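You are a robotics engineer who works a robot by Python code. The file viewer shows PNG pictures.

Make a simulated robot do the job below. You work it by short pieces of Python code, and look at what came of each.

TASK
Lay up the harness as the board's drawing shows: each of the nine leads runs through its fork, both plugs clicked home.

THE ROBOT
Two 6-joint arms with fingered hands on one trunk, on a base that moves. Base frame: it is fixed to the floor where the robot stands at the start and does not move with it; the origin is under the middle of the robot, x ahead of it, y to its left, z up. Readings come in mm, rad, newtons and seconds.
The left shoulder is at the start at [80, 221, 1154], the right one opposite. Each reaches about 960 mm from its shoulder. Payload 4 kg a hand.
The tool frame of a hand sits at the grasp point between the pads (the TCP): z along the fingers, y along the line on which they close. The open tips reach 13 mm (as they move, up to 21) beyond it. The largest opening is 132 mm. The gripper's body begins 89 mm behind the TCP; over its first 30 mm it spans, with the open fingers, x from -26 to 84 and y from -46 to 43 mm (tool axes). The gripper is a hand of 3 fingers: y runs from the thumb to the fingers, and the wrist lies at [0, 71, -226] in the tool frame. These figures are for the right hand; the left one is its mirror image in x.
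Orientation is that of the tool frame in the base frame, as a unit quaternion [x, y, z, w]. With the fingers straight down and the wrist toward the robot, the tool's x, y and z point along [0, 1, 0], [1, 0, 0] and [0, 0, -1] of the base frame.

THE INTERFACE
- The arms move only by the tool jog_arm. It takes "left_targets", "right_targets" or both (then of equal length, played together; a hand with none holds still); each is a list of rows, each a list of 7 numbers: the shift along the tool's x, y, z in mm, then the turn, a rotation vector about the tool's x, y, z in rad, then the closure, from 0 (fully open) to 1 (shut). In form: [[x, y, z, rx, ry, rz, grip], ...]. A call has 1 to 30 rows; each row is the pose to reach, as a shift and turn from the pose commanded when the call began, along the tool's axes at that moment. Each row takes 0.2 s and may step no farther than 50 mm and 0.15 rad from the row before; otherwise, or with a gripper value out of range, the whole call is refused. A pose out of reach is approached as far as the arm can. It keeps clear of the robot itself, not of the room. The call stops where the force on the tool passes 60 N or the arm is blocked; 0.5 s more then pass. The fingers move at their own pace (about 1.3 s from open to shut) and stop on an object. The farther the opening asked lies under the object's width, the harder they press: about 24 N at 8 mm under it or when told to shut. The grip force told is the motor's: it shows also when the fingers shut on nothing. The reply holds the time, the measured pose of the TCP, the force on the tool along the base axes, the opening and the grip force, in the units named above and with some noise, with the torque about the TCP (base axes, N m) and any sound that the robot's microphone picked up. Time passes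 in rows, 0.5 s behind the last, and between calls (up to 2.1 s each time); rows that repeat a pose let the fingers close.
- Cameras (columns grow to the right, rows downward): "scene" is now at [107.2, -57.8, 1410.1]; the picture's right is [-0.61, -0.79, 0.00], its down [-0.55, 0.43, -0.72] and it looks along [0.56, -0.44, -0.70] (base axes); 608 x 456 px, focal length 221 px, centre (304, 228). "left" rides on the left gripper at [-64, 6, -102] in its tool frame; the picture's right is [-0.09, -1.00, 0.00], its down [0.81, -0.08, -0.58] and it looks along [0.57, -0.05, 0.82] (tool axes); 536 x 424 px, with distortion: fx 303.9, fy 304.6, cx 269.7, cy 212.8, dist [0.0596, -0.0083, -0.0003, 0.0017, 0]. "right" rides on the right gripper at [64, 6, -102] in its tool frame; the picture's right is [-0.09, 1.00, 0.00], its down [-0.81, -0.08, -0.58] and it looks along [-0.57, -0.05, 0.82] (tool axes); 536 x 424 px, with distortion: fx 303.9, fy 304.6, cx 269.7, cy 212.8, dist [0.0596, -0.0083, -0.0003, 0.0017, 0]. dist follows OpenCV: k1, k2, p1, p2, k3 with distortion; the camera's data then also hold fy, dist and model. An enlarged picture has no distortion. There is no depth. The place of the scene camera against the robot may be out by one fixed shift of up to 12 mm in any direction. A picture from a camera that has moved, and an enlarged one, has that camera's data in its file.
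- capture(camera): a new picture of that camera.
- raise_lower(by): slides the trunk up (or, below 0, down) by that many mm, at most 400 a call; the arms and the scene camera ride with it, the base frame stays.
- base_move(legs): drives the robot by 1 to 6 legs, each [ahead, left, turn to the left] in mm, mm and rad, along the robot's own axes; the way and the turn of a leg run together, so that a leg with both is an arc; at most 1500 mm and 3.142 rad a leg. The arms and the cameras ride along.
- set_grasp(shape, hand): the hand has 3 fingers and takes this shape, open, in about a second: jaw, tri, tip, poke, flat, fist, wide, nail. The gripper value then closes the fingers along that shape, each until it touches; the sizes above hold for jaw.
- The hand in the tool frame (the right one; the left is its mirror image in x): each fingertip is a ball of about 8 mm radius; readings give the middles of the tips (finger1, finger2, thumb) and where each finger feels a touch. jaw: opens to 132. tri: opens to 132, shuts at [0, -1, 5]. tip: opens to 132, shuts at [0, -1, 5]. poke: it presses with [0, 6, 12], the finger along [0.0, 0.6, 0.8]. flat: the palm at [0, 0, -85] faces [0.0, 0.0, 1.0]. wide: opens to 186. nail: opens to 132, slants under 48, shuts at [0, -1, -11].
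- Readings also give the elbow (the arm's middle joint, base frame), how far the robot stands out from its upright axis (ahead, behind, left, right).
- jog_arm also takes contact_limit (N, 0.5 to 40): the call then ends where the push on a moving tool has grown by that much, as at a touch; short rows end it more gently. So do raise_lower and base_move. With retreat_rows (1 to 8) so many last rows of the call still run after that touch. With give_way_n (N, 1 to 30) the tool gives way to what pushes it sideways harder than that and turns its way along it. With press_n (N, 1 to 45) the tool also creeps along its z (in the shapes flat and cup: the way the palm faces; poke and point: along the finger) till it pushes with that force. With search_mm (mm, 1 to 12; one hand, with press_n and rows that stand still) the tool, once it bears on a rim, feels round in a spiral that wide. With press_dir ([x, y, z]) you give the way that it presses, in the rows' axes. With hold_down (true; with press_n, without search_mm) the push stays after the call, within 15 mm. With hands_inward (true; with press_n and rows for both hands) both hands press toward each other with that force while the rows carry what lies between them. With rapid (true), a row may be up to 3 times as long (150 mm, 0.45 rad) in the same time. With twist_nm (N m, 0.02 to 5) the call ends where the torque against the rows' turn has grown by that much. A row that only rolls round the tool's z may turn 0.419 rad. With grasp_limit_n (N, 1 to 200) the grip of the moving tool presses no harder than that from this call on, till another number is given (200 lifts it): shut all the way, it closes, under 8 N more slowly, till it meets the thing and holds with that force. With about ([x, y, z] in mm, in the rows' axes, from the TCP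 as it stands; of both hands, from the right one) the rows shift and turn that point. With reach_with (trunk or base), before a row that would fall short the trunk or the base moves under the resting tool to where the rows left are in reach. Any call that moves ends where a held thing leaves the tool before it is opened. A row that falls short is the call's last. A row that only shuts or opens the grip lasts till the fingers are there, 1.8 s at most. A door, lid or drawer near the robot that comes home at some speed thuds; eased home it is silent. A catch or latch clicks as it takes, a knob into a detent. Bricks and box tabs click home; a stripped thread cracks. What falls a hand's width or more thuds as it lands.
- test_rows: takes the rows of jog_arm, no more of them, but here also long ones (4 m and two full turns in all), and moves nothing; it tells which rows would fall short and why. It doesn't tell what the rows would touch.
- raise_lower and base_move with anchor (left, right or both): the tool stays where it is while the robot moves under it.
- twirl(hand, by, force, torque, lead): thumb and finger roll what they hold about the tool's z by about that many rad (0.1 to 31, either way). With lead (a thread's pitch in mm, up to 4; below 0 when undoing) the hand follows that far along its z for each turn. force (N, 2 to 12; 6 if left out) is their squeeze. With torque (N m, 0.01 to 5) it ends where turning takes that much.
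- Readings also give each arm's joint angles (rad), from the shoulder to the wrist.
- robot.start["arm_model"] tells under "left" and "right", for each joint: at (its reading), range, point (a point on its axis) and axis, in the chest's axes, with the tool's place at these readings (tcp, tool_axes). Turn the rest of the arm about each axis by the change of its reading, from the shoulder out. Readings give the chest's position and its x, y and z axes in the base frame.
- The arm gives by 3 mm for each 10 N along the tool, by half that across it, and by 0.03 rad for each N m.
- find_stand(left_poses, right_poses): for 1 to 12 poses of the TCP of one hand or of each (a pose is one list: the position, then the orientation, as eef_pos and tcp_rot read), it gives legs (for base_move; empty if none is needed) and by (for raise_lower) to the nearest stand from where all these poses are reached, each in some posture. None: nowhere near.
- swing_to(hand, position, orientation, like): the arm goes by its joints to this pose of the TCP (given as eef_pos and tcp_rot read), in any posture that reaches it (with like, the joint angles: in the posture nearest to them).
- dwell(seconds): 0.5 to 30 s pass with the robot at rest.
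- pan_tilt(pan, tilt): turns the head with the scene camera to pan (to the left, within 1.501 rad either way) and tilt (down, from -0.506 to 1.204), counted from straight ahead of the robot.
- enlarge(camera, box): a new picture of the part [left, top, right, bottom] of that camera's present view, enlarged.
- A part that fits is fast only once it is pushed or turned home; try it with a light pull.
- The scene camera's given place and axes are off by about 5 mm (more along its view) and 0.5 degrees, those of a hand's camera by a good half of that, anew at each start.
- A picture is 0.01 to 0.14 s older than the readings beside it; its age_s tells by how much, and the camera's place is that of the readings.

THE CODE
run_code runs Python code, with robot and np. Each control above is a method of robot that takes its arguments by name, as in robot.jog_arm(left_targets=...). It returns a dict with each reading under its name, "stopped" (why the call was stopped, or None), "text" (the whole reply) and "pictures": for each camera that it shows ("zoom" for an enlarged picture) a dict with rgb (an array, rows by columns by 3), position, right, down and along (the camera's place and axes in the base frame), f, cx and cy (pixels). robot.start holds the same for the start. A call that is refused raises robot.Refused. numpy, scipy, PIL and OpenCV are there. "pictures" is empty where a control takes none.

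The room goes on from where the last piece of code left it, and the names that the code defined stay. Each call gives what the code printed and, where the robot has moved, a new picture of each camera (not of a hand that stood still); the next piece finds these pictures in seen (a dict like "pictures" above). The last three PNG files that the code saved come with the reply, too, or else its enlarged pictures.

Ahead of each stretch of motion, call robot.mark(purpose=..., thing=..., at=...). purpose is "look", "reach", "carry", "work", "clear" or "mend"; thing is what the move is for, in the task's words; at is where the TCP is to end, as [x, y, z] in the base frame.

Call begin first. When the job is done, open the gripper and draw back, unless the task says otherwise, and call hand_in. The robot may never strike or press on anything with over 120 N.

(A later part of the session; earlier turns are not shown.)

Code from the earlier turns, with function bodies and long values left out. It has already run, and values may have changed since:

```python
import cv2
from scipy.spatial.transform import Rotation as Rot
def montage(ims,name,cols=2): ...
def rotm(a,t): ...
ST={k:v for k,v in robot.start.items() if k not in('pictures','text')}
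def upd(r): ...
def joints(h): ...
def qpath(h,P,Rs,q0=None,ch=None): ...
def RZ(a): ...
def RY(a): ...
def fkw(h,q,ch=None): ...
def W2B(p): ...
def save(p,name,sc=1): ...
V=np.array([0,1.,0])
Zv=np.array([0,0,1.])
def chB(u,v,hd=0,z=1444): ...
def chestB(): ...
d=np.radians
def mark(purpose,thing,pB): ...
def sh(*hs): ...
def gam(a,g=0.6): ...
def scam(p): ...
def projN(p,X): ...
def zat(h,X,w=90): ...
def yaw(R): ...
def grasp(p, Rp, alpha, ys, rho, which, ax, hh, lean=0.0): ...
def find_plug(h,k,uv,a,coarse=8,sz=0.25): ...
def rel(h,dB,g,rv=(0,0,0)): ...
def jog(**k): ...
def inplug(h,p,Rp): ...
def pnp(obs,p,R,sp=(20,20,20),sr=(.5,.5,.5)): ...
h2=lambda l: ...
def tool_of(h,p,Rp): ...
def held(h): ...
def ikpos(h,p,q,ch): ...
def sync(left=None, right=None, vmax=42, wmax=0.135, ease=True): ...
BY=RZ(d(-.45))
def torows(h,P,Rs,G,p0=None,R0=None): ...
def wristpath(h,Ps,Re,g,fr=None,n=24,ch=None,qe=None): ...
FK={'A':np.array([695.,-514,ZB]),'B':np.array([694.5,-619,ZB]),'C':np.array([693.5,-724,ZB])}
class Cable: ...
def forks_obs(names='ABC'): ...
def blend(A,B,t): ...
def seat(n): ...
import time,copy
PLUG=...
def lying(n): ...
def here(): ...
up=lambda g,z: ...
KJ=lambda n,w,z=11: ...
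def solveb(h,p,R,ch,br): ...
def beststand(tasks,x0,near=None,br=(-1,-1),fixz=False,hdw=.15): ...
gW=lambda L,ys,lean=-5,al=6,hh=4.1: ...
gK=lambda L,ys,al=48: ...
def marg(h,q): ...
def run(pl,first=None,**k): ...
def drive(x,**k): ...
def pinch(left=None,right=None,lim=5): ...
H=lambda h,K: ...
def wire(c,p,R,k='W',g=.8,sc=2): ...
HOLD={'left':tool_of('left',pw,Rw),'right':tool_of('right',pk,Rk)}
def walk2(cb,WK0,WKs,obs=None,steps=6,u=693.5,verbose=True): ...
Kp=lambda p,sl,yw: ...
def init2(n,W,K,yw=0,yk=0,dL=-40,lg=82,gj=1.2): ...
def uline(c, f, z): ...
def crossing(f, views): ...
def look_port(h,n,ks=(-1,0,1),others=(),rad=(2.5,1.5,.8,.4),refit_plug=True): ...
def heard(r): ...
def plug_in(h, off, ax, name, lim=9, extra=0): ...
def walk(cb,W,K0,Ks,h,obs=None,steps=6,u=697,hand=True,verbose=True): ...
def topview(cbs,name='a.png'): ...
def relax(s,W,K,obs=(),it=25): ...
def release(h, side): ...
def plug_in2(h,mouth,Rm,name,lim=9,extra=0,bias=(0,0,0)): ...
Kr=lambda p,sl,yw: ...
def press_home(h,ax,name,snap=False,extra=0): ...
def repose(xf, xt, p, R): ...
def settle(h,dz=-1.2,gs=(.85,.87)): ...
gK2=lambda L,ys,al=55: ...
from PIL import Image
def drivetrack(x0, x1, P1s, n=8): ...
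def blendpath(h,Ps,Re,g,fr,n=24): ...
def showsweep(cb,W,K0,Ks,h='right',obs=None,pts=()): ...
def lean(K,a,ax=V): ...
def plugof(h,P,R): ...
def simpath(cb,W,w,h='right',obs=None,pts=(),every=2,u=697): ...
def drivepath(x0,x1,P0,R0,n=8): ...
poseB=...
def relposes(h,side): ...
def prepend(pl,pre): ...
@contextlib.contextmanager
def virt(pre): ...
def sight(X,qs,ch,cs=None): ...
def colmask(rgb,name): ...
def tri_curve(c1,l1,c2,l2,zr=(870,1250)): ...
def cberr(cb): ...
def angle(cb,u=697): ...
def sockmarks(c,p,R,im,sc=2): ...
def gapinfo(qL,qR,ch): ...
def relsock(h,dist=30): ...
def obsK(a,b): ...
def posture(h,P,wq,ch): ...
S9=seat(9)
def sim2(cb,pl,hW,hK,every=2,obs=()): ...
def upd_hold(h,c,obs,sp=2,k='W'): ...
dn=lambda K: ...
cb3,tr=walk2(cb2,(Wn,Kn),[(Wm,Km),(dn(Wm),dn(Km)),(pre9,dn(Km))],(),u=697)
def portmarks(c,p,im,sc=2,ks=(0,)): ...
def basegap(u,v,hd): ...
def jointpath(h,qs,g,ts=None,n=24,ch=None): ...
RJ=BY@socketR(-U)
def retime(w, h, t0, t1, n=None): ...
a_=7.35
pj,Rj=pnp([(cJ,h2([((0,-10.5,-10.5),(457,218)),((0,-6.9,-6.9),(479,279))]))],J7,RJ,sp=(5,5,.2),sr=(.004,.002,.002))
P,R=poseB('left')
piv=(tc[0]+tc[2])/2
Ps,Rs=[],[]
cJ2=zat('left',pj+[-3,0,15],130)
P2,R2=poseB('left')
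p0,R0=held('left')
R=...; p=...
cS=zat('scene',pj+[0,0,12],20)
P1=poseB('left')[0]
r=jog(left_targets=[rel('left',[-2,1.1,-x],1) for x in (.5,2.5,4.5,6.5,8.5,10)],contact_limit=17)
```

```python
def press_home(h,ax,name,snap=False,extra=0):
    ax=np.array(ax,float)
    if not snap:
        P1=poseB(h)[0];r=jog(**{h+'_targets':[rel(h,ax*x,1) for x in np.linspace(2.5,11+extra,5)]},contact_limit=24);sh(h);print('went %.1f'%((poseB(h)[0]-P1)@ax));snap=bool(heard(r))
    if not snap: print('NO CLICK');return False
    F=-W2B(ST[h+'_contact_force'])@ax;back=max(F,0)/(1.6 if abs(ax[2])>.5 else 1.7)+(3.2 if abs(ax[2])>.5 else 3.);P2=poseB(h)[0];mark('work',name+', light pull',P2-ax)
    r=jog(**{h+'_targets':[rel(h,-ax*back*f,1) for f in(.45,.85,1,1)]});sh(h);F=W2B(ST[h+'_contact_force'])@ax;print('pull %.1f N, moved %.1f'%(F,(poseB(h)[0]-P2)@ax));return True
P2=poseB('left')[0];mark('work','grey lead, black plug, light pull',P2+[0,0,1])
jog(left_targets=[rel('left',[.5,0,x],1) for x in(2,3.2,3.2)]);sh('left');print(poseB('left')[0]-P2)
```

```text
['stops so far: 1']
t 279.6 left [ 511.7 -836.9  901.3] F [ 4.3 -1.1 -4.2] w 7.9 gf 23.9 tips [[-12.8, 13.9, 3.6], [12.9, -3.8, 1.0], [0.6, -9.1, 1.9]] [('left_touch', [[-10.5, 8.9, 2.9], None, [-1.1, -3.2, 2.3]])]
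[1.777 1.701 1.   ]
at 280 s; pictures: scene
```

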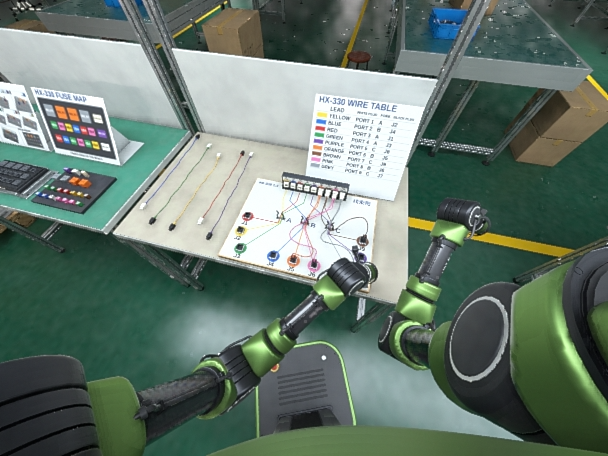

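```python
LW,LK=lying('purpleW'),lying('purpleK');gl=gW(LW,-1);gr=gK(LK,1);x0=here();ch=chestB()
x1=beststand([dict(left=gl,right=gr),dict(left=up(gl,60),right=up(gr,60))],(400,-250,.08,x0[3]),near=(350,-330,0.2,x0[3]),br=(-1,1),fixz=True);c1=chB(*x1)
qL1=solveb('left',up(gl,165)[0]+[-20,0,0],RY(d(-14))@gl[1],c1,-1)[0];qR1=solveb('right',gr[0]+[60,-70,150],RY(d(-18))@gr[1],c1,1)[0];print(qL1,qR1,gapinfo(qL1,qR1,c1),marg('left',qL1),marg('right',qR1))
PL,RL=fkw('left',qL1,ch)[:2];PR_,RR=fkw('right',qR1,ch)[:2];print(PL,PR_)
pre={'left':relsock('left')}
with virt(pre):
    l0=poseB('left')[0]
    wl=wristpath('left',[l0+[-25,15,70],[540,-680,1045],PL],RL,.82,fr=[.06,.45,1],qe=qL1,n=32)
    q0=joints('right');qm=np.r_[.45,-.15,2.1,-1.5,.1,-.8]
    wr=jointpath('right',[qm,qR1],.82,ts=[.45,1],n=32)
    pl=sync(wl,wr)
pl=prepend(pl,pre);print(np.c_[pl['left'][0],pl['right'][0]].round(0)[::2])
QR=qpath('right',*pl['right'][:2],ch=ch)[0];print(QR[::3].round(2))
```

```text
stand [ 417.42 -241.89    0.17 1415.2 ] marg 0.30 gap 50 basegap 47
    {'left': [-0.63, 0.73, 0.75, -0.64, -1.55, -1.25], 'right': [-0.48, -0.44, 2.06, -2.33, 1.57, -0.24]}
    {'left': [-0.63, 0.7, 0.97, -0.65, -1.71, -1.37], 'right': [-0.48, -0.44, 2.23, -2.33, 1.69, -0.11]}
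[-0.688  0.554  1.497 -0.795 -1.841 -1.458] [-0.171 -0.414  2.566 -2.382  2.007 -0.272] (53, 1, 4) 0.16567675985824826 0.0
[ 676.404 -625.613 1029.347] [ 291.706 -800.073 1006.847]
left rows 39 ikerr 0.000 marg 0.17 dq 0.15 low 133 qend [-0.69  0.55  1.5  -0.8  -1.84 -1.46]
right rows 39 ikerr 0.000 marg 0.00 dq 0.13 low 143 qend [-0.17 -0.41  2.57 -2.38  2.01 -0.27]
armgap -45 at 27
dist [422. 448. 455. 446. 423. 393. 361. 319. 263. 195. 116.  48.  28.  89. 158. 226. 291. 350. 400. 423.]
[[  512.  -837.   900.   755. -1150.  1028.]
 [  509.  -838.   909.   755. -1150.  1028.]
 [  498.  -840.   934.   759. -1155.  1035.]
 [  487.  -838.   951.   777. -1158.  1068.]
 [  481.  -836.   967.   794. -1137.  1102.]
 [  478.  -832.   982.   805. -1095.  1133.]
 [  477.  -827.   994.   808. -1037.  1153.]
 [  477.  -820.  1004.   802.  -977.  1161.]
 [  482.  -804.  1013.   790.  -924.  1160.]
 [  490.  -779.  1023.   768.  -869.  1150.]
 [  502.  -747.  1032.   736.  -813.  1133.]
 [  516.  -715.  1040.   692.  -761.  1111.]
 [  532.  -689.  1044.   637.  -720.  1085.]
 [  545.  -675.  1045.   585.  -696.  1063.]
 [  558.  -665.  1045.   539.  -685.  1045.]
 [  574.  -656.  1044.   490.  -684.  1029.]
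 [  591.  -647.  1043.   443.  -691.  1015.]
 [  610.  -639.  1042.   398.  -708.  1005.]
 [  630.  -633.  1039.   359.  -732.  1000.]
 [  650.  -629.  1036.   327.  -759.  1000.]
 [  668.  -626.  1032.   302.  -786.  1004.]
 [  676.  -626.  1029.   292.  -800.  1007.]]
[[ 0.64  0.1   2.   -0.7  -1.45 -1.2 ]
 [ 0.64  0.1   2.   -0.7  -1.45 -1.2 ]
 [ 0.63  0.05  2.01 -0.87 -1.14 -1.12]
 [ 0.59 -0.01  2.03 -1.06 -0.77 -1.03]
 [ 0.54 -0.07  2.05 -1.24 -0.41 -0.94]
 [ 0.49 -0.12  2.08 -1.38 -0.12 -0.87]
 [ 0.44 -0.16  2.11 -1.53  0.15 -0.78]
 [ 0.38 -0.2   2.15 -1.67  0.44 -0.71]
 [ 0.3  -0.25  2.2  -1.81  0.75 -0.63]
 [ 0.22 -0.28  2.26 -1.93  0.99 -0.56]
 [ 0.14 -0.31  2.32 -2.03  1.22 -0.49]
 [ 0.06 -0.34  2.39 -2.14  1.45 -0.43]
 [-0.03 -0.37  2.46 -2.24  1.68 -0.36]
 [-0.12 -0.4   2.53 -2.33  1.89 -0.31]
 [-0.17 -0.41  2.57 -2.38  2.01 -0.27]]
at 280 s; pictures: none, as the robot has not moved
```

```python
for x in [(417,-242,.17,1415),(400,-220,0,1415),(400,-200,-.1,1415),(380,-200,0,1415),(400,-200,0,1470),(395,-195,-.1,1480),(380,-180,.1,1440),(400,-190,.2,1440)]:
    c_=chB(*x);qL,eL=solveb('left',*gl,c_,-1);o=[]
    for al in (48,42):
        q,e=solveb('right',*gK(LK,1,al),c_,1);o.append(np.r_[q[:3],q[3]+np.pi,-q[4],q[5]+np.pi].round(2))
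    print(x,'bg %.0f'%basegap(*x[:3]),qL.round(2),round(eL,3),o[0],o[1][3:],gapinfo(qL,q,c_))
```

```text
(417, -242, 0.17, 1415) bg 46 [-0.63  0.74  0.74 -0.64 -1.54 -1.25] 0.0 [-0.48 -0.45  2.06  0.81 -1.57  2.9 ] [ 0.74 -1.49  2.9 ] (73, 1, 3)
(400, -220, 0, 1415) bg 60 [-0.5   0.67  0.85 -0.64 -1.61 -1.25] 0.0 [-0.5  -0.33  1.98  0.81 -1.7   2.83] [ 0.75 -1.63  2.81] (77, 1, 3)
(400, -200, -0.1, 1415) bg 48 [-0.43  0.62  0.95 -0.64 -1.66 -1.25] 0.0 [-0.52 -0.29  1.95  0.81 -1.76  2.78] [ 0.76 -1.7   2.75] (81, 1, 3)
(380, -200, 0, 1415) bg 40 [-0.51  0.82  0.59 -0.64 -1.52 -1.17] 0.0 [-0.4  -0.31  1.96  0.81 -1.77  2.76] [ 0.76 -1.71  2.73] (90, 1, 3)
(400, -200, 0, 1470) bg 40 [-0.52  0.87  0.32 -0.66 -1.35 -1.02] 0.0 [-0.43 -0.34  1.83  0.8  -1.63  2.66] [ 0.75 -1.56  2.64] (119, 1, 3)
(395, -195, -0.1, 1480) bg 44 [-0.43  0.74  0.54 -0.64 -1.43 -1.07] 0.0 [-0.5  -0.27  1.74  0.79 -1.65  2.63] [ 0.75 -1.58  2.61] (109, 1, 3)
(380, -180, 0.1, 1440) bg 7 [-0.63  0.81  0.58 -0.62 -1.49 -1.14] 0.087 [-0.23 -0.38  1.95  0.79 -1.76  2.64] [ 0.75 -1.69  2.61] (100, 1, 3)
(400, -190, 0.2, 1440) bg 6 [-0.72  0.8   0.59 -0.63 -1.47 -1.14] 0.084 [-0.19 -0.49  2.01  0.79 -1.7   2.66] [ 0.75 -1.61  2.63] (97, 1, 3)
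at 280 s; pictures: none, as the robot has not moved
```

```python
x1=np.array([400,-212,-.03,x0[3]]);c1=chB(*x1);print(basegap(*x1[:3]))
qL1=solveb('left',up(gl,165)[0]+[-20,0,0],RY(d(-14))@gl[1],c1,-1)[0]
qR1=ikpos('right',gr[0]+[110,-110,150],np.array([-.3,-.3,2.2,.7,-1.65,2.3]),c1);print(qL1,qR1,gapinfo(qL1,qR1,c1),marg('left',qL1),marg('right',qR1))
PL,RL=fkw('left',qL1,ch)[:2];PR_,RR=fkw('right',qR1,ch)[:2];print(PL,PR_)
with virt(pre):
    l0=poseB('left')[0]
    wl=wristpath('left',[l0+[-22,15,70],[545,-660,1040],PL],RL,.82,fr=[.06,.4,1],qe=qL1,n=32)
    wr=jointpath('right',[qR1],.82,n=32)
    pl=sync(wl,wr)
pl=prepend(pl,pre);print(np.c_[pl['left'][0],pl['right'][0]].round(0)[::2])
print(drivetrack(x0,x1,[fkw('left',qL1,c1)[0],fkw('right',qR1,c1)[0]]))
```

```text
54.752525298038734
[-0.546  0.52   1.555 -0.816 -1.892 -1.442] [ 0.028 -0.572  2.566  0.7   -1.65   2.3  ] (122, 1, 4) 0.11527201818284505 0.0
[ 665.435 -533.4   1029.462] [ 368.309 -802.535  965.107]
left rows 37 ikerr 0.000 marg 0.12 dq 0.16 low 133 qend [-0.55  0.52  1.56 -0.82 -1.89 -1.44]
right rows 37 ikerr 0.000 marg 0.00 dq 0.13 low 145 qend [ 0.03 -0.57  2.57  0.7  -1.65  2.3 ]
armgap 20 at 5
dist [408. 390. 370. 349. 324. 304. 288. 276. 271. 270. 268. 270. 277. 289. 308. 333. 361. 391. 406.]
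[[  512.  -837.   900.   755. -1150.  1028.]
 [  509.  -838.   909.   755. -1150.  1028.]
 [  498.  -840.   934.   757. -1140.  1029.]
 [  488.  -838.   952.   763. -1103.  1032.]
 [  482.  -836.   969.   762. -1070.  1035.]
 [  480.  -831.   984.   754. -1041.  1036.]
 [  480.  -826.   997.   739. -1016.  1033.]
 [  482.  -815.  1007.   723.  -998.  1028.]
 [  490.  -789.  1018.   705.  -981.  1019.]
 [  504.  -751.  1027.   681.  -963.  1008.]
 [  521.  -708.  1036.   651.  -943.   994.]
 [  540.  -669.  1040.   616.  -920.   979.]
 [  552.  -648.  1040.   589.  -904.   969.]
 [  564.  -631.  1040.   565.  -890.   962.]
 [  577.  -614.  1040.   538.  -876.   957.]
 [  592.  -598.  1039.   508.  -860.   953.]
 [  609.  -581.  1038.   476.  -845.   951.]
 [  626.  -565.  1036.   443.  -830.   952.]
 [  642.  -551.  1034.   411.  -818.   956.]
 [  658.  -539.  1031.   382.  -807.   961.]
 [  665.  -533.  1029.   368.  -803.   965.]]
[[ 667. -534.  370. -803.  126.]
 [ 705. -489.  394. -742.  152.]
 [ 745. -446.  421. -682.  187.]
 [ 787. -405.  452. -624.  230.]
 [ 832. -366.  485. -567.  248.]
 [ 879. -330.  522. -513.  214.]
 [ 927. -296.  561. -460.  176.]
 [ 977. -265.  603. -409.  112.]
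 [1029. -237.  648. -361.   57.]]
at 280 s; pictures: none, as the robot has not moved
```

```python
qR1=np.array([-.2,-.08,2.3,.65,-1.8,2.3]);PR_,RR=fkw('right',qR1,ch)[:2];print(PR_,fkw('right',qR1,c1)[0],gapinfo(qL1,qR1,c1))
with virt(pre):
    l0=poseB('left')[0]
    wl=wristpath('left',[l0+[-22,15,70],[545,-660,1040],PL],RL,.82,fr=[.08,.42,1],qe=qL1,n=32)
    wr=jointpath('right',[np.r_[.45,.1,2.15,-.1,-1.55,.4],qR1],.82,ts=[.5,1],n=32)
    pl=sync(wl,wr,wmax=.145)
pl=prepend(pl,pre);print(np.c_[pl['left'][0],pl['right'][0]].round(0)[::2])
print(drivetrack(x0,x1,[fkw('left',qL1,c1)[0],fkw('right',qR1,c1)[0]]))
```

```text
[ 482.111 -699.426  990.756] [ 792.559 -312.481  991.799] (32, 2, 4)
left rows 34 ikerr 0.000 marg 0.12 dq 0.16 low 134 qend [-0.55  0.52  1.56 -0.82 -1.89 -1.44]
right rows 34 ikerr 0.000 marg 0.21 dq 0.14 low 149 qend [-0.2  -0.08  2.3   0.65 -1.8   2.3 ]
armgap 23 at 8
dist [416. 427. 433. 433. 428. 424. 420. 411. 386. 350. 315. 274. 232. 199. 190. 211. 243.]
[[  512.  -837.   900.   755. -1150.  1028.]
 [  509.  -838.   909.   755. -1150.  1028.]
 [  498.  -840.   935.   760. -1147.  1034.]
 [  487.  -838.   955.   778. -1134.  1057.]
 [  481.  -835.   973.   792. -1117.  1080.]
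 [  480.  -829.   989.   801. -1097.  1099.]
 [  480.  -822.  1002.   805. -1077.  1113.]
 [  485.  -803.  1012.   806. -1059.  1120.]
 [  497.  -769.  1023.   804. -1038.  1122.]
 [  515.  -724.  1033.   798. -1011.  1117.]
 [  535.  -679.  1039.   783.  -969.  1100.]
 [  550.  -651.  1040.   763.  -926.  1080.]
 [  563.  -633.  1040.   742.  -891.  1064.]
 [  578.  -614.  1040.   714.  -852.  1046.]
 [  594.  -595.  1039.   677.  -812.  1028.]
 [  612.  -577.  1038.   632.  -774.  1013.]
 [  631.  -561.  1035.   582.  -741.  1001.]
 [  649.  -546.  1033.   531.  -716.   994.]
 [  663.  -535.  1030.   490.  -702.   991.]]
[[ 667. -534.  483. -700.  126.]
 [ 705. -489.  513. -645.  152.]
 [ 745. -446.  545. -591.  187.]
 [ 787. -405.  580. -540.  230.]
 [ 832. -366.  618. -490.  248.]
 [ 879. -330.  659. -443.  214.]
 [ 927. -296.  701. -397.  176.]
 [ 977. -265.  747. -354.  112.]
 [1029. -237.  794. -313.   57.]]
at 280 s; pictures: none, as the robot has not moved
```

```python
x1=np.array([402,-210,-.06,x0[3]+50]);c1=chB(*x1);chU=chB(*x0[:3],x0[3]+50);print(basegap(*x1[:3]))
print(solveb('left',*gl,c1,-1),solveb('right',*gr,c1,-1))
qL1=solveb('left',up(gl,175)[0]+[-20,0,0],RY(d(-10))@gl[1],c1,-1)[0]
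qR1=np.array([-.2,-.3,2.36,.65,-1.8,2.35]);print(fkw('right',qR1,chU)[0],fkw('right',qR1,c1)[0],gapinfo(qL1,qR1,c1),marg('right',qR1),qL1)
pl={'left':tuple(np.array([x[i] for x in relsock('left',22)]) for i in range(3))}
mark('clear','grey lead, black plug',pl['left'][0][-1]+[0,0,50]);r=run(pl);upd(robot.raise_lower(by=50.));sh('left','right');ch=chestB()
PL,RL=fkw('left',qL1,ch)[:2];l0=poseB('left')[0]
wl=wristpath('left',[l0+[-18,25,40],[550,-660,1045],PL],RL,.82,fr=[.1,.45,1],qe=qL1,n=32)
wr=jointpath('right',[np.r_[.35,-.05,2.2,-.05,-1.6,.55],qR1],.82,ts=[.5,1],n=32)
pl=sync(wl,wr,wmax=.145);print(np.c_[pl['left'][0],pl['right'][0]].round(0)[::2])
```

```text
55.072167973063074
(array([-0.455,  0.677,  0.696, -0.641, -1.494, -1.144]), np.float64(8.894366931304155e-06)) (array([-0.525, -0.299,  1.811,  0.801, -1.629,  2.701]), np.float64(1.9940784771205876e-07))
[ 400.869 -753.121  997.746] [ 693.912 -333.93   997.746] (73, 1, 4) 0.2056300000000002 [-0.509  0.501  1.482 -0.769 -1.875 -1.409]
['stops so far: 1']
t 282.9 left [ 502.5 -840.   972.5] F [0.7 0.2 0.9] w 23.5 gf 0.2 tips [[-12.4, 20.0, 4.7], [11.9, 19.8, 5.4], [0.0, -21.0, 3.7]] []
t 282.9 right [  752.3 -1150.5  1077.9] F [-0.  -0.3  1. ] w 23.0 gf 0.0 tips [[11.9, 19.7, 4.9], [-11.5, 19.4, 4.6], [-0.8, -20.8, 4.6]] []
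left rows 33 ikerr 0.000 marg 0.13 dq 0.17 low 174 qend [-0.51  0.5   1.48 -0.77 -1.88 -1.41]
right rows 33 ikerr 0.000 marg 0.21 dq 0.15 low 198 qend [-0.2  -0.3   2.36  0.65 -1.8   2.35]
armgap 15 at 8
dist [413. 413. 410. 400. 384. 368. 349. 326. 297. 267. 245. 230. 228. 247. 283. 327. 351.]
[[  500.  -840.   975.   757. -1144.  1082.]
 [  491.  -838.   985.   772. -1119.  1098.]
 [  486.  -832.   994.   780. -1092.  1112.]
 [  485.  -825.  1004.   782. -1066.  1121.]
 [  485.  -815.  1013.   776. -1039.  1123.]
 [  489.  -798.  1020.   768. -1017.  1118.]
 [  500.  -769.  1029.   755.  -993.  1108.]
 [  516.  -729.  1037.   736.  -964.  1093.]
 [  536.  -686.  1044.   707.  -928.  1071.]
 [  554.  -654.  1045.   673.  -892.  1050.]
 [  567.  -632.  1045.   643.  -864.  1035.]
 [  582.  -610.  1045.   606.  -837.  1021.]
 [  598.  -587.  1044.   563.  -810.  1009.]
 [  616.  -565.  1044.   515.  -786.  1000.]
 [  633.  -545.  1042.   466.  -768.   996.]
 [  649.  -527.  1041.   421.  -757.   996.]
 [  657.  -519.  1040.   400.  -753.   997.]]
at 283 s; pictures: scene, right, left
```

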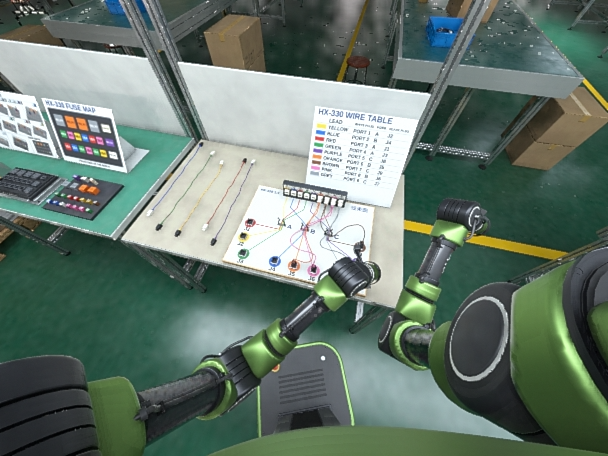

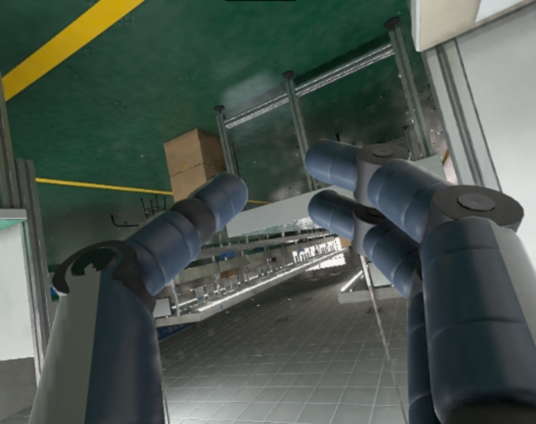

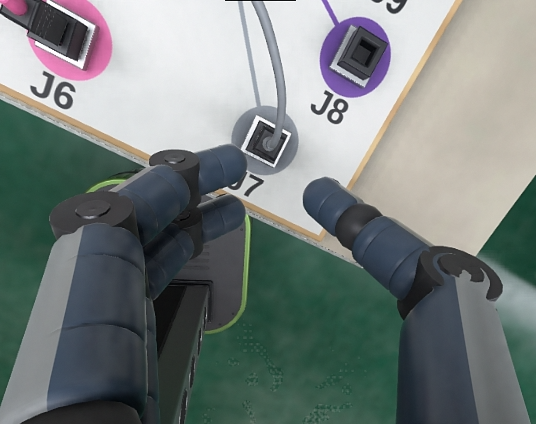

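```python
wl=wristpath('left',[l0+[-12,75,45],[565,-630,1045],PL],RL,.82,fr=[.15,.55,1],qe=qL1,n=32)
wr=jointpath('right',[np.r_[.48,.0,2.27,-.05,-1.65,.55],qR1+[0,.02,.03,0,0,0]],.82,ts=[.5,1],n=32)
pl=sync(wl,wr,wmax=.145);print(np.c_[pl['left'][0],pl['right'][0]].round(0)[::3])
mark('reach','purple lead',gl[0]);r=run(pl);sh('left','right')
cS1=zat('scene',np.array([600,-800,920.]),75);save(cS1,'/tmp/a.png',1.3)
if not r['stopped']:
    drive(x1);sh('left','right')
```

```text
left rows 32 ikerr 0.000 marg 0.13 dq 0.17 low 173 qend [-0.51  0.5   1.48 -0.77 -1.88 -1.41]
right rows 32 ikerr 0.000 marg 0.18 dq 0.14 low 199 qend [-0.2  -0.28  2.39  0.65 -1.8   2.35]
armgap 42 at 0
dist [417. 433. 444. 452. 453. 450. 441. 429. 408. 376. 335. 294. 263. 259. 288. 329.]
[[  501.  -838.   975.   756. -1148.  1085.]
 [  493.  -818.   992.   771. -1131.  1125.]
 [  491.  -791.  1007.   774. -1110.  1155.]
 [  491.  -759.  1020.   767. -1085.  1166.]
 [  502.  -728.  1029.   756. -1064.  1161.]
 [  527.  -686.  1039.   738. -1034.  1144.]
 [  557.  -642.  1045.   709.  -979.  1112.]
 [  582.  -606.  1045.   663.  -908.  1077.]
 [  608.  -573.  1044.   592.  -835.  1043.]
 [  634.  -543.  1043.   500.  -777.  1021.]
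 [  655.  -521.  1040.   419.  -748.  1012.]]
['stops so far: 1']
['stops so far: 1']
t 290.8 left [ 655.1 -518.9 1039.9] F [ 0.4 -0.4  0.8] w 23.5 gf 0.1 tips [[-12.4, 20.0, 4.7], [11.9, 19.8, 5.4], [0.0, -21.0, 3.7]] []
t 290.8 right [ 410.9 -747.3 1009.4] F [-0.4 -0.1  0.6] w 23.0 gf 0.0 tips [[11.9, 19.7, 4.9], [-11.5, 19.4, 4.6], [-0.8, -20.8, 4.6]] []
drive None [ 400.24 -215.44   -0.06 1465.1 ]
t 295.2 left [1021.3 -240.6 1039.7] F [ 0.   0.3 -0.1] w 23.5 gf 0.0 tips [[-12.4, 20.0, 4.7], [11.9, 19.8, 5.4], [0.0, -21.0, 3.7]] []
t 295.2 right [ 703.1 -341.6 1009.7] F [0.4 0.1 0.2] w 23.0 gf 0.1 tips [[11.9, 19.7, 4.9], [-11.5, 19.4, 4.6], [-0.8, -20.8, 4.6]] []
at 295 s; pictures: scene, right, left, a.png
```

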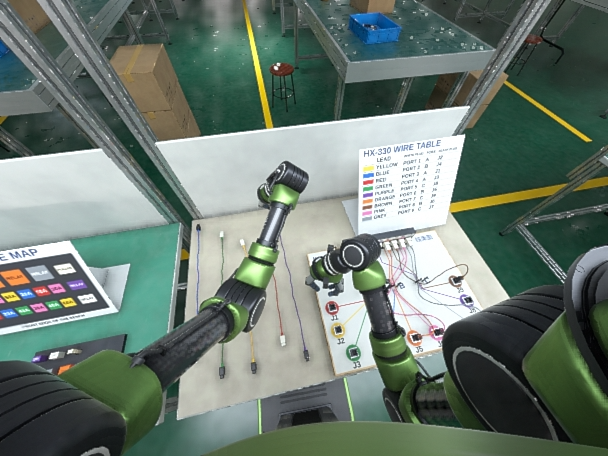

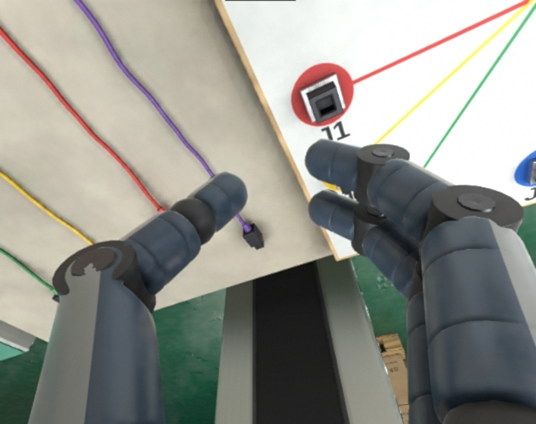

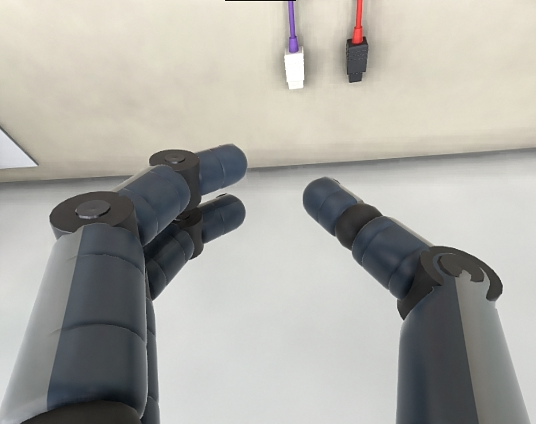

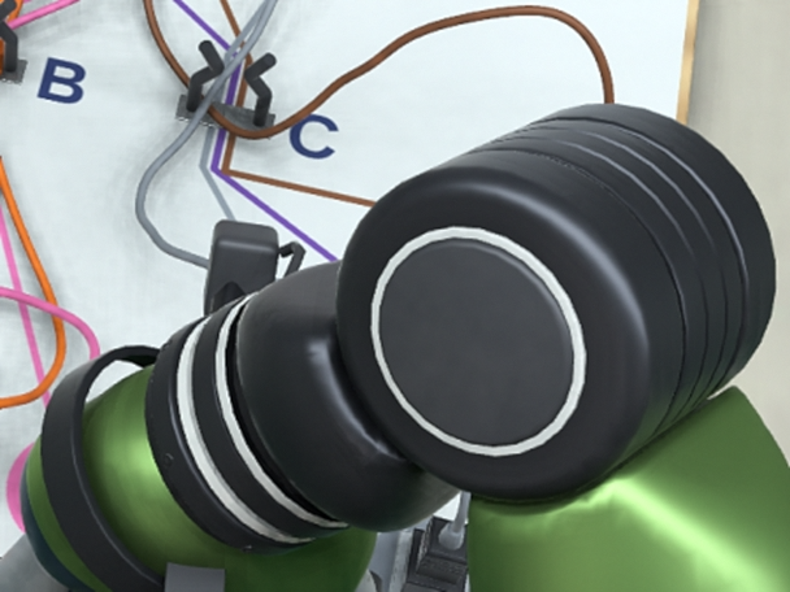

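```python
cS=zat('scene',FK['C']+[-10,0,30],32);cS2=zat('scene',np.array([600,-760,900.]),90)
pW,RW,imW=find_plug('left','W',PLUG['purpleW'][:2],0)
pK,RK,imK=find_plug('right','K',PLUG['purpleK'][:2],np.pi)
montage([cS['rgb'],cS2['rgb'],imW,imK],'/tmp/a.png')
```

```text
left W [1055.5 -235.3  858. ] yaw -0.3 res 0.00
right K [ 548.9 -253.2  858. ] yaw -179.1 res 0.12
at 295 s; pictures: a.png
```

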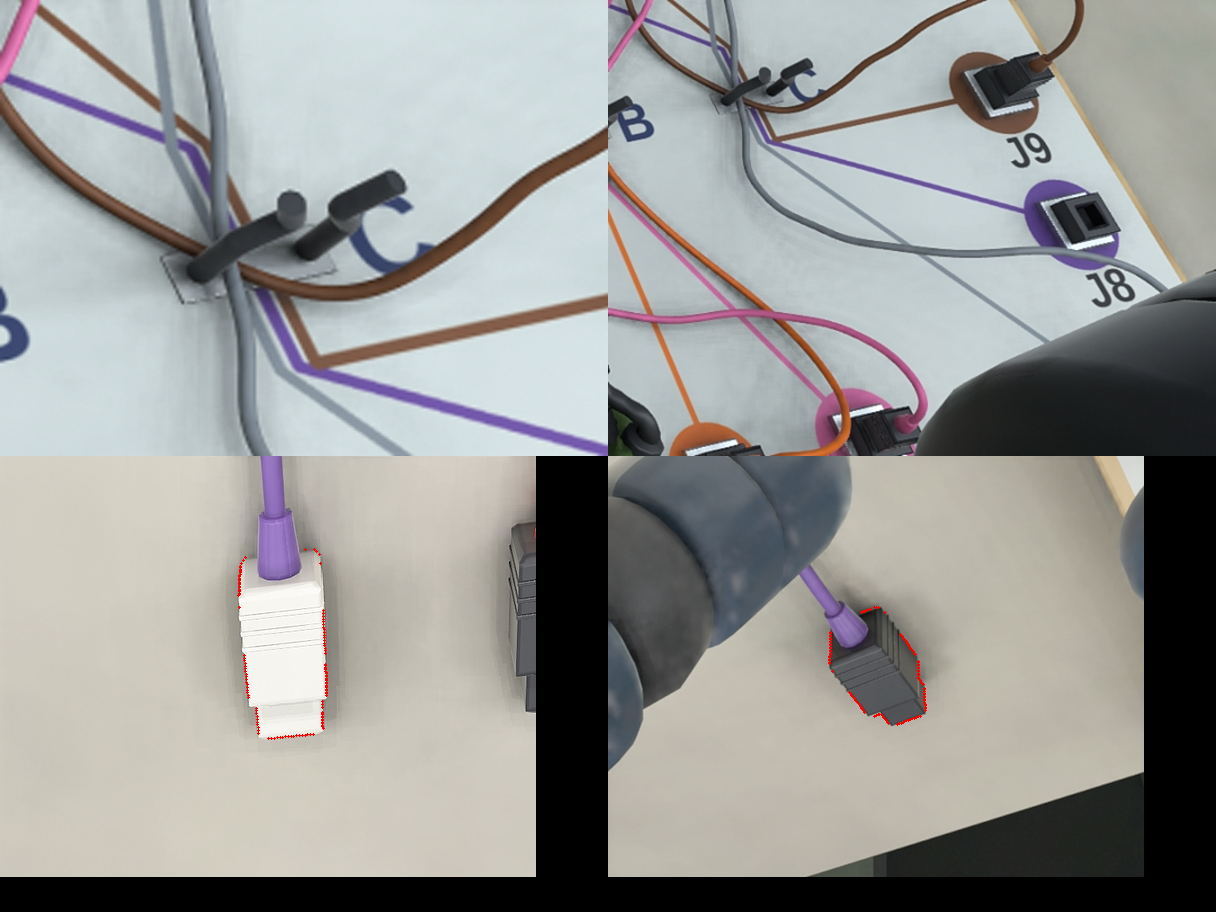

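```python
gK=lambda L,ys,al=48,ax=-6.3: grasp(*L,al,ys,22,'rear',ax,2.8)
ch=chestB();LW=(np.r_[pW[:2]+[1,-.5],858.],RW);LK=(np.r_[pK[:2],857.8],RK);gl=gW(LW,-1);gr=gK(LK,1,46)
p0=poseB('right')[0];l0=poseB('left')[0];hr=up(gr,17);hl=up(gl,15)
wr=blendpath('right',[p0*.45+hr[0]*.55+[0,15,15],hr[0]+[8,0,25],hr[0]],hr[1],.82,fr=[.6,.95,1])
wl=blendpath('left',[l0*.5+hl[0]*.5+[8,0,0],hl[0]+[0,0,25],hl[0]],hl[1],.82,fr=[.5,.95,1])
pl=sync(wl,wr);print(np.c_[pl['left'][0],pl['right'][0]].round(0))
mark('reach','purple lead, both plugs',gl[0]);r=run(pl);sh('left','right')
pW,RW,imW=find_plug('left','W',LW[0][:2],0,coarse=4)
cK=zat('right',LK[0],120);Image.fromarray(wire(cK,*LK,'K',.6)).save('/tmp/a.png');Image.fromarray(imW).save('/tmp/b.png')
```

```text
left rows 8 ikerr 0.000 marg 0.15 dq 0.12 low 87 qend [-0.45  0.65  0.8  -0.64 -1.54 -1.2 ]
right rows 8 ikerr 0.000 marg 0.20 dq 0.11 low 31 qend [-0.55 -0.31  1.88  0.79 -1.64  2.73]
armgap 45 at 3
dist [347. 399. 452. 490.]
[[1025. -240. 1028.  691. -330. 1002.]
 [1033. -239. 1003.  666. -309.  986.]
 [1039. -239.  981.  643. -291.  971.]
 [1042. -238.  961.  622. -277.  957.]
 [1045. -236.  937.  594. -264.  937.]
 [1047. -235.  913.  568. -253.  917.]
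 [1047. -235.  893.  557. -251.  897.]
 [1047. -235.  881.  554. -251.  885.]]
['stops so far: 1']
t 297.4 left [1047.2 -234.4  881.1] F [-0.   0.4 -0.5] w 23.5 gf 0.1 tips [[-12.4, 20.0, 4.7], [11.9, 19.8, 5.4], [0.0, -21.0, 3.7]] []
t 297.4 right [ 555.4 -250.9  884.1] F [ 0.3 -0.2  0. ] w 23.0 gf 0.2 tips [[11.9, 19.7, 4.9], [-11.5, 19.4, 4.6], [-0.8, -20.8, 4.6]] []
left W [1056.  -234.5  857.7] yaw -0.7 res 0.03
at 297 s; pictures: scene, right, left, a.png, b.png
```

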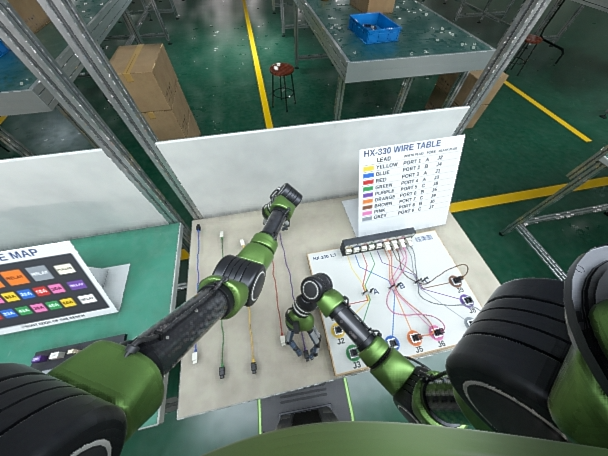

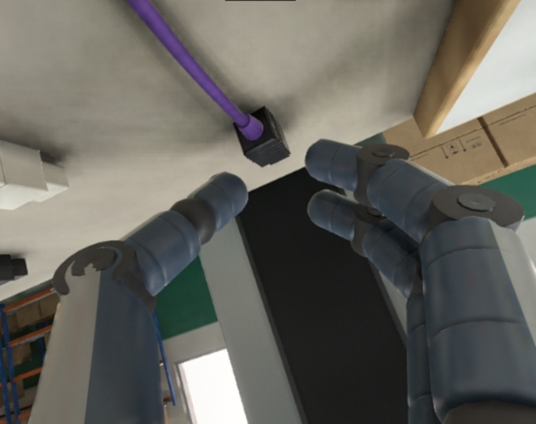

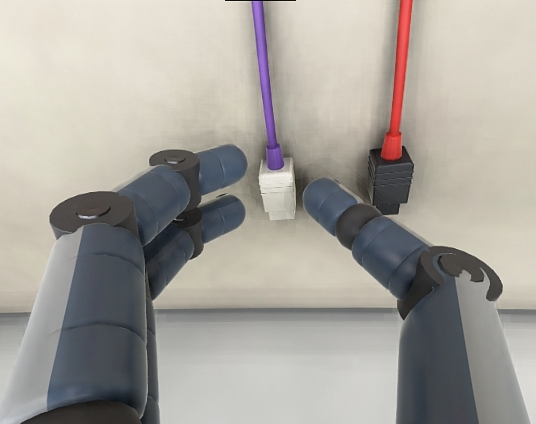

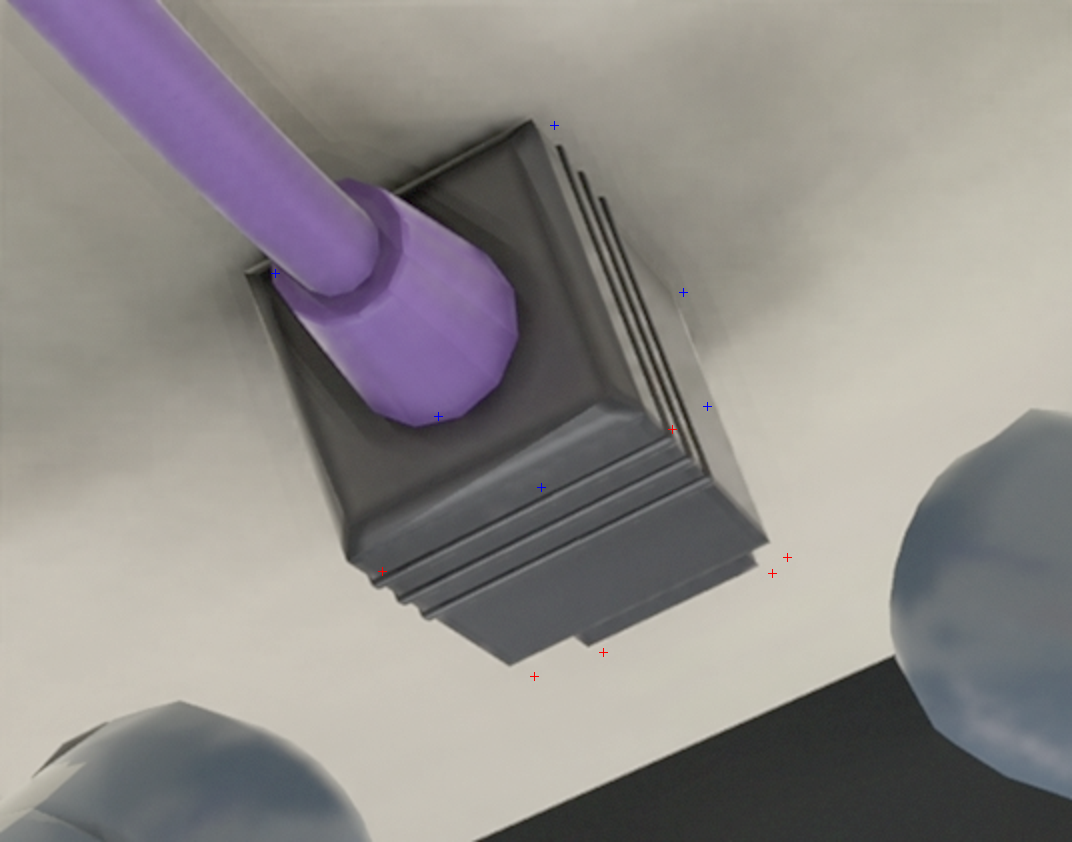

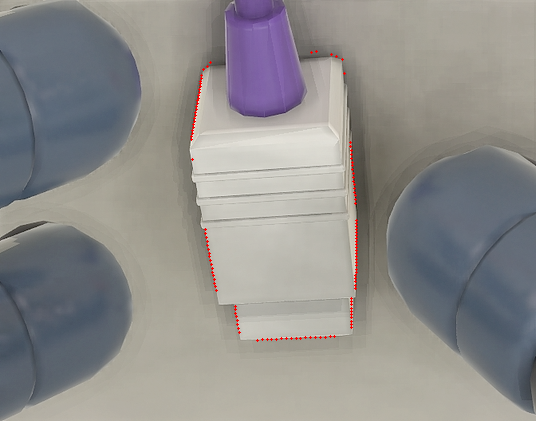

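```python
p2,R2=pnp([(cK,h2([((-9.6,-a_,a_),(347,558)),((-9.6,a_,a_),(647,415)),((-9.6,-a_,-a_),(245,271)),((-9.6,a_,-a_),(531,119)),((11,-a_,a_),(511,666)),((11,a_,a_),(769,541)),((19.3,-4.9,5.1),(588,647)),((19.3,4.9,5.1),(759,565)),((-21.1,0,0),(335,243))]))],*LK,sp=(2,4,1.),sr=(.02,.02,.3));print(p2,yaw(R2))
LK=(np.r_[p2[:2],857.8],RZ(d(yaw(R2))));LW=(np.r_[pW[:2],858.],RW);gl=gW(LW,-1);gr=gK(LK,1,46)
assert abs(p2[0]-549)<3.5
r=pinch(left=gl,right=gr);print(poseB('left')[0]-gl[0],poseB('right')[0]-gr[0])
```

```text
pnp rms mm 0.09
[ 551.089 -252.742  857.946] -178.53479675237642
['stops so far: 1']
t 298.5 left [1048.1 -233.2  867.5] F [-0.3  0.  -0.2] w 23.5 gf 0.0 tips [[-12.4, 20.0, 4.7], [11.9, 19.8, 5.4], [0.0, -21.0, 3.7]] []
t 298.5 right [ 554.9 -250.5  869.2] F [-0.9  1.5  4.6] w 23.1 gf 0.0 tips [[11.9, 19.7, 4.9], [-11.5, 19.4, 4.6], [-0.8, -20.8, 4.6]] [('right_touch', [None, None, [5.2, -22.8, 14.8]])]
[ 1.166 -0.015  1.637] [-1.672  0.316  1.338]
at 299 s; pictures: scene, right, left
```

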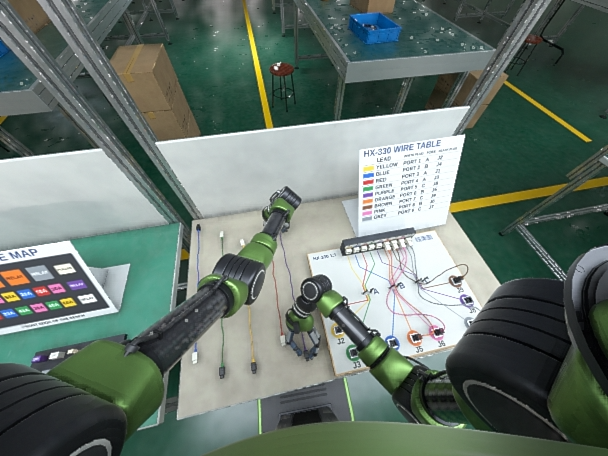

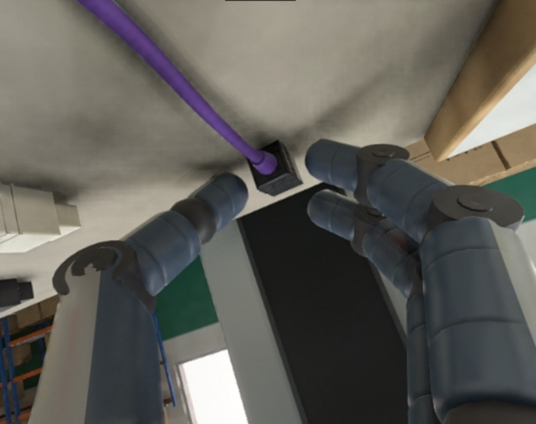

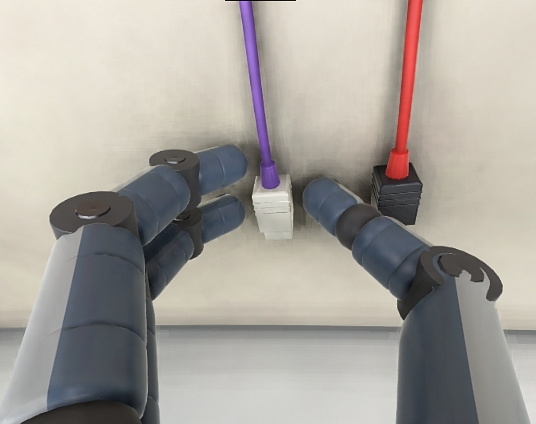

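```python
def settle2(h,dB,gs=(.85,.87)):
    dB=np.array(dB,float);return [rel(h,dB*.7,gs[0]),rel(h,dB,gs[1]),rel(h,dB,1)]
jog(left_targets=settle2('left',[-1,0,-3]),right_targets=settle2('right',[2.2,0,-.3],(.86,.88)));sh('left','right')
HOLD['left']=tool_of('left',*LW);HOLD['right']=tool_of('right',*LK);inplug('left',*LW);inplug('right',*LK)
S5=seat(5);x0=here()
tk=[dict(left=H('left',S5),right=H('right',Kp([480,-840,1020],58,25))),dict(right=H('right',Kp([490,-850,960],70,25))),dict(right=H('right',KJ(8,-V)))]
for x0_ in((150,-800,-.1,x0[3]),(200,-750,-.3,x0[3])):
    x2=beststand(tk,x0_,near=(250,-650,-.06,x0[3]),br=(-1,-1),fixz=True)
```

```text
['stops so far: 1']
t 299.9 left [1048.3 -233.7  865. ] F [-0.4 -1.2  2.6] w 17.1 gf 23.6 tips [[-12.3, 12.7, 3.7], [12.3, 13.9, 4.1], [0.0, -10.6, 1.6]] [('left_touch', [[-11.2, 7.7, 5.5], [11.2, 8.6, 2.8], [1.1, -4.6, 2.5]])]
t 299.9 right [ 558.4 -249.8  868. ] F [0.7 0.2 1.3] w 11.7 gf 16.9 tips [[12.0, 14.8, 5.0], [-12.4, 6.5, 2.7], [-0.6, -9.0, 0.7]] [('right_touch', [[8.8, 10.0, 4.2], [-6.9, 3.2, 11.2], [2.2, -3.8, 3.4]])]
left tips [[-22.1, -9.4, 2.7], [1.5, -15.8, 5.4], [-5.3, 10.9, 4.7]] touch [[-19.8, -4.9, 0.7], [1.5, -10.3, 6.2], [-5.4, 4.7, 4.4]]
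right tips [[-7.5, 15.5, 2.7], [4.3, -1.4, 18.3], [-8.9, -11.3, 7.7]] touch [[-7.3, 9.9, 4.1], [6.0, -2.4, 7.9], [-7.3, -5.4, 5.3]]
stand [ 107.41 -989.47    0.01 1466.  ] marg 0.15 gap 50 basegap 112
    {'left': [0.15, 0.8, 0.6, -0.61, -1.11, -1.72], 'right': [-0.83, 0.07, 2.06, 0.41, -1.44, 2.39]}
    {'right': [-0.84, -0.11, 2.01, 0.39, -1.05, 2.19]}
    {'right': [-0.32, 0.33, 1.12, 1.12, -1.86, 0.55]}
stand [  85.01 -978.9    -0.09 1466.  ] marg 0.15 gap 50 basegap 136
    {'left': [0.26, 0.79, 0.6, -0.61, -1.11, -1.72], 'right': [-0.85, 0.14, 1.97, 0.47, -1.45, 2.31]}
    {'right': [-0.85, -0.04, 1.93, 0.47, -1.09, 2.09]}
    {'right': [-0.39, 0.48, 0.89, 1.09, -1.85, 0.45]}
at 300 s; pictures: scene, right, left
```

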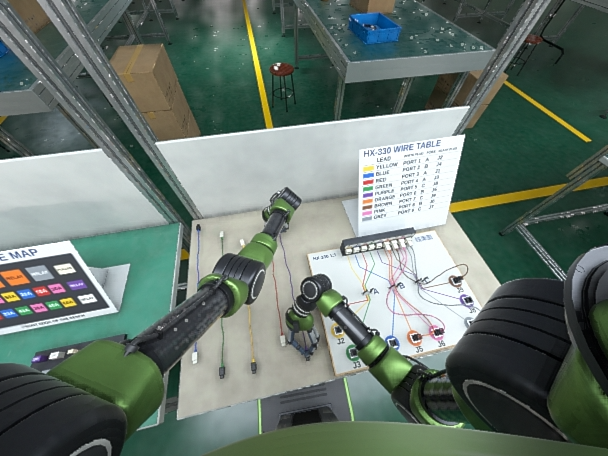

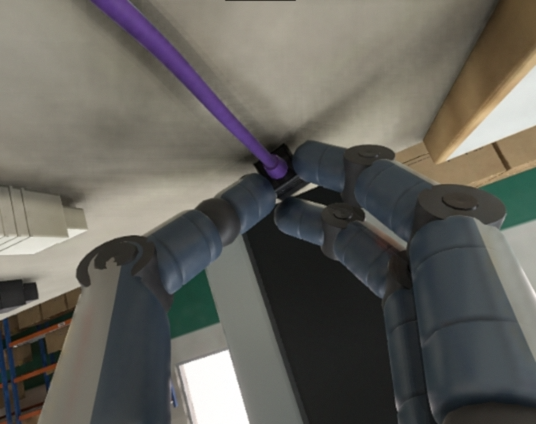

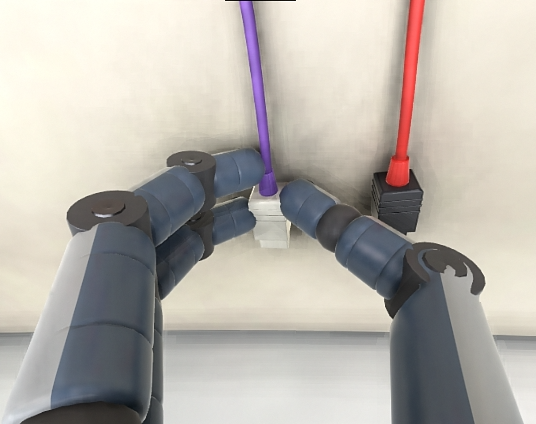

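```python
x2=np.array([107,-985,.01,x0[3]]);c2=chB(*x2);ch=chestB()
Wc=(np.array([800,-690,1085.]),BY@RZ(d(14))@RY(d(-20)));Kc=Kp([425,-800,1110],58,16)
for h,K in(('left',Wc),('right',Kc)): print(h,solveb(h,*H(h,K),c2,-1))
cb=init2('purple',Wc,Kc,dL=-42,lg=80);print('zmin',cb.X[cb.X[:,2].argmin()].round(),cb.at(697).round())
W1=(np.array([808,-690,1010.]),BY@RZ(d(14))@RY(d(-14)));K1=Kp([425,-800,1070],58,16)
W2=(np.array([812,-688,952.]),BY@RZ(d(14))@RY(d(-10)));K2=Kp([450,-795,1015],62,16)
W3=(S5[0]+[-28,-2,38],BY@RZ(d(5)));pre5=(S5[0]+BY@np.array([-18,1.,2]),S5[1]);K3=Kp([485,-800,1000],66,25)
cb2,tr=walk2(cb,(Wc,Kc),[(W1,K1),(W2,K2),(W3,K3),(pre5,K3)],forks_obs(),u=697)
print(cb2.X[::2].round())
for W,K in((W1,K1),(W2,K2),(pre5,K3)):
    qL=solveb('left',*H('left',W),c2,-1)[0];qR=solveb('right',*H('right',K),c2,-1)[0];cs=repose(x0,x2,scam(seen['scene'])['position'],np.eye(3))[0]
    print(qL.round(2),qR.round(2),gapinfo(qL,qR,c2),'sight %.0f'%sight(FK['C']+[0,0,55],dict(left=qL,right=qR),c2,cs))
```

```text
left (array([-0.014,  0.445,  1.67 , -0.716, -1.636, -1.625]), np.float64(1.528256995014332e-06))
right (array([-1.049,  0.204,  2.207,  0.147, -1.62 ,  2.738]), np.float64(1.2355124132229155e-06))
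zmin [ 637. -737.  982.] [ 697. -716. 1006.]
[ 808. -690. 1010.] [ 425. -800. 1070.] [(-716, 996), (-716, 986), (-717, 976), (-717, 966), (-717, 956), (-718, 946)] T 295
[ 812. -688.  952.] [ 450. -795. 1015.] [(-718, 935), (-717, 925), (-718, 914), (-721, 902), (-718, 892), (-717, 884)] T 264
[ 818. -621.  937.] [ 485. -800. 1000.] [(-704, 884), (-691, 884), (-678, 884), (-665, 884), (-652, 884), (-641, 883)] T 241
[ 828. -618.  901.] [ 485. -800. 1000.] [(-639, 882), (-638, 880), (-638, 878), (-638, 876), (-638, 875), (-638, 873)] T 222
[[ 807. -618.  901.]
 [ 775. -617.  896.]
 [ 744. -623.  886.]
 [ 713. -633.  877.]
 [ 682. -643.  871.]
 [ 654. -660.  870.]
 [ 628. -680.  875.]
 [ 602. -695.  888.]
 [ 582. -710.  911.]
 [ 570. -722.  939.]
 [ 563. -733.  970.]
 [ 554. -745.  999.]
 [ 539. -760. 1024.]
 [ 514. -780. 1035.]
 [ 493. -796. 1018.]]
[-0.    0.46  1.44 -0.69 -1.56 -1.56] [-1.05  0.13  2.16  0.15 -1.5   2.72] (-57, 1, 6) sight 9
[ 0.01  0.5   1.24 -0.67 -1.47 -1.5 ] [-1.03  0.06  2.04  0.14 -1.27  2.64] (-61, 1, 4) sight 14
[ 0.15  0.69  0.79 -0.58 -1.18 -1.77] [-0.92  0.04  1.99  0.32 -1.21  2.35] (20, 1, 4) sight 30
at 300 s; pictures: none, as the robot has not moved
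```

```python
cG=zat('scene',np.array([590,-800,920.]),90)
K7=(pj+[0,0,11],RJ);cg=copy.deepcopy(cb3) if False else init2('grey',S9,Kp([470,-680,1000],65,-10),dL=-42,lg=80)
K0=Kp([470,-680,1000],65,-10)
for K in [Kp([470,-785,985],82,-5),(pj+[-22,0,62],RJ),K7]:
    for t in np.linspace(0,1,9)[1:]: cg.relax(S9,blend(K0,K,t),forks_obs('C'),25)
    K0=K
print(cg.X[8:].round())
im=np.ascontiguousarray(cG['rgb'].copy())
for u,v in projN(cG,cg.X): cv2.circle(im,(int(u),int(v)),2,(255,0,0),-1)
im2=np.ascontiguousarray(cS1['rgb'].copy())
for u,v in projN(cS1,cg.X): cv2.circle(im2,(int(u),int(v)),2,(255,0,0),-1)
montage([im,im2],'/tmp/a.png')
```

```text
[[ 708. -717.  871.]
 [ 693. -713.  870.]
 [ 678. -710.  870.]
 [ 664. -705.  870.]
 [ 649. -701.  870.]
 [ 634. -701.  874.]
 [ 620. -704.  880.]
 [ 607. -708.  888.]
 [ 595. -713.  897.]
 [ 585. -720.  906.]
 [ 575. -727.  916.]
 [ 567. -736.  925.]
 [ 560. -746.  935.]
 [ 554. -757.  944.]
 [ 549. -770.  951.]
 [ 542. -783.  955.]
 [ 536. -798.  956.]
 [ 530. -811.  952.]
 [ 525. -823.  944.]
 [ 521. -831.  931.]
 [ 520. -835.  916.]]
at 300 s; pictures: a.png
```

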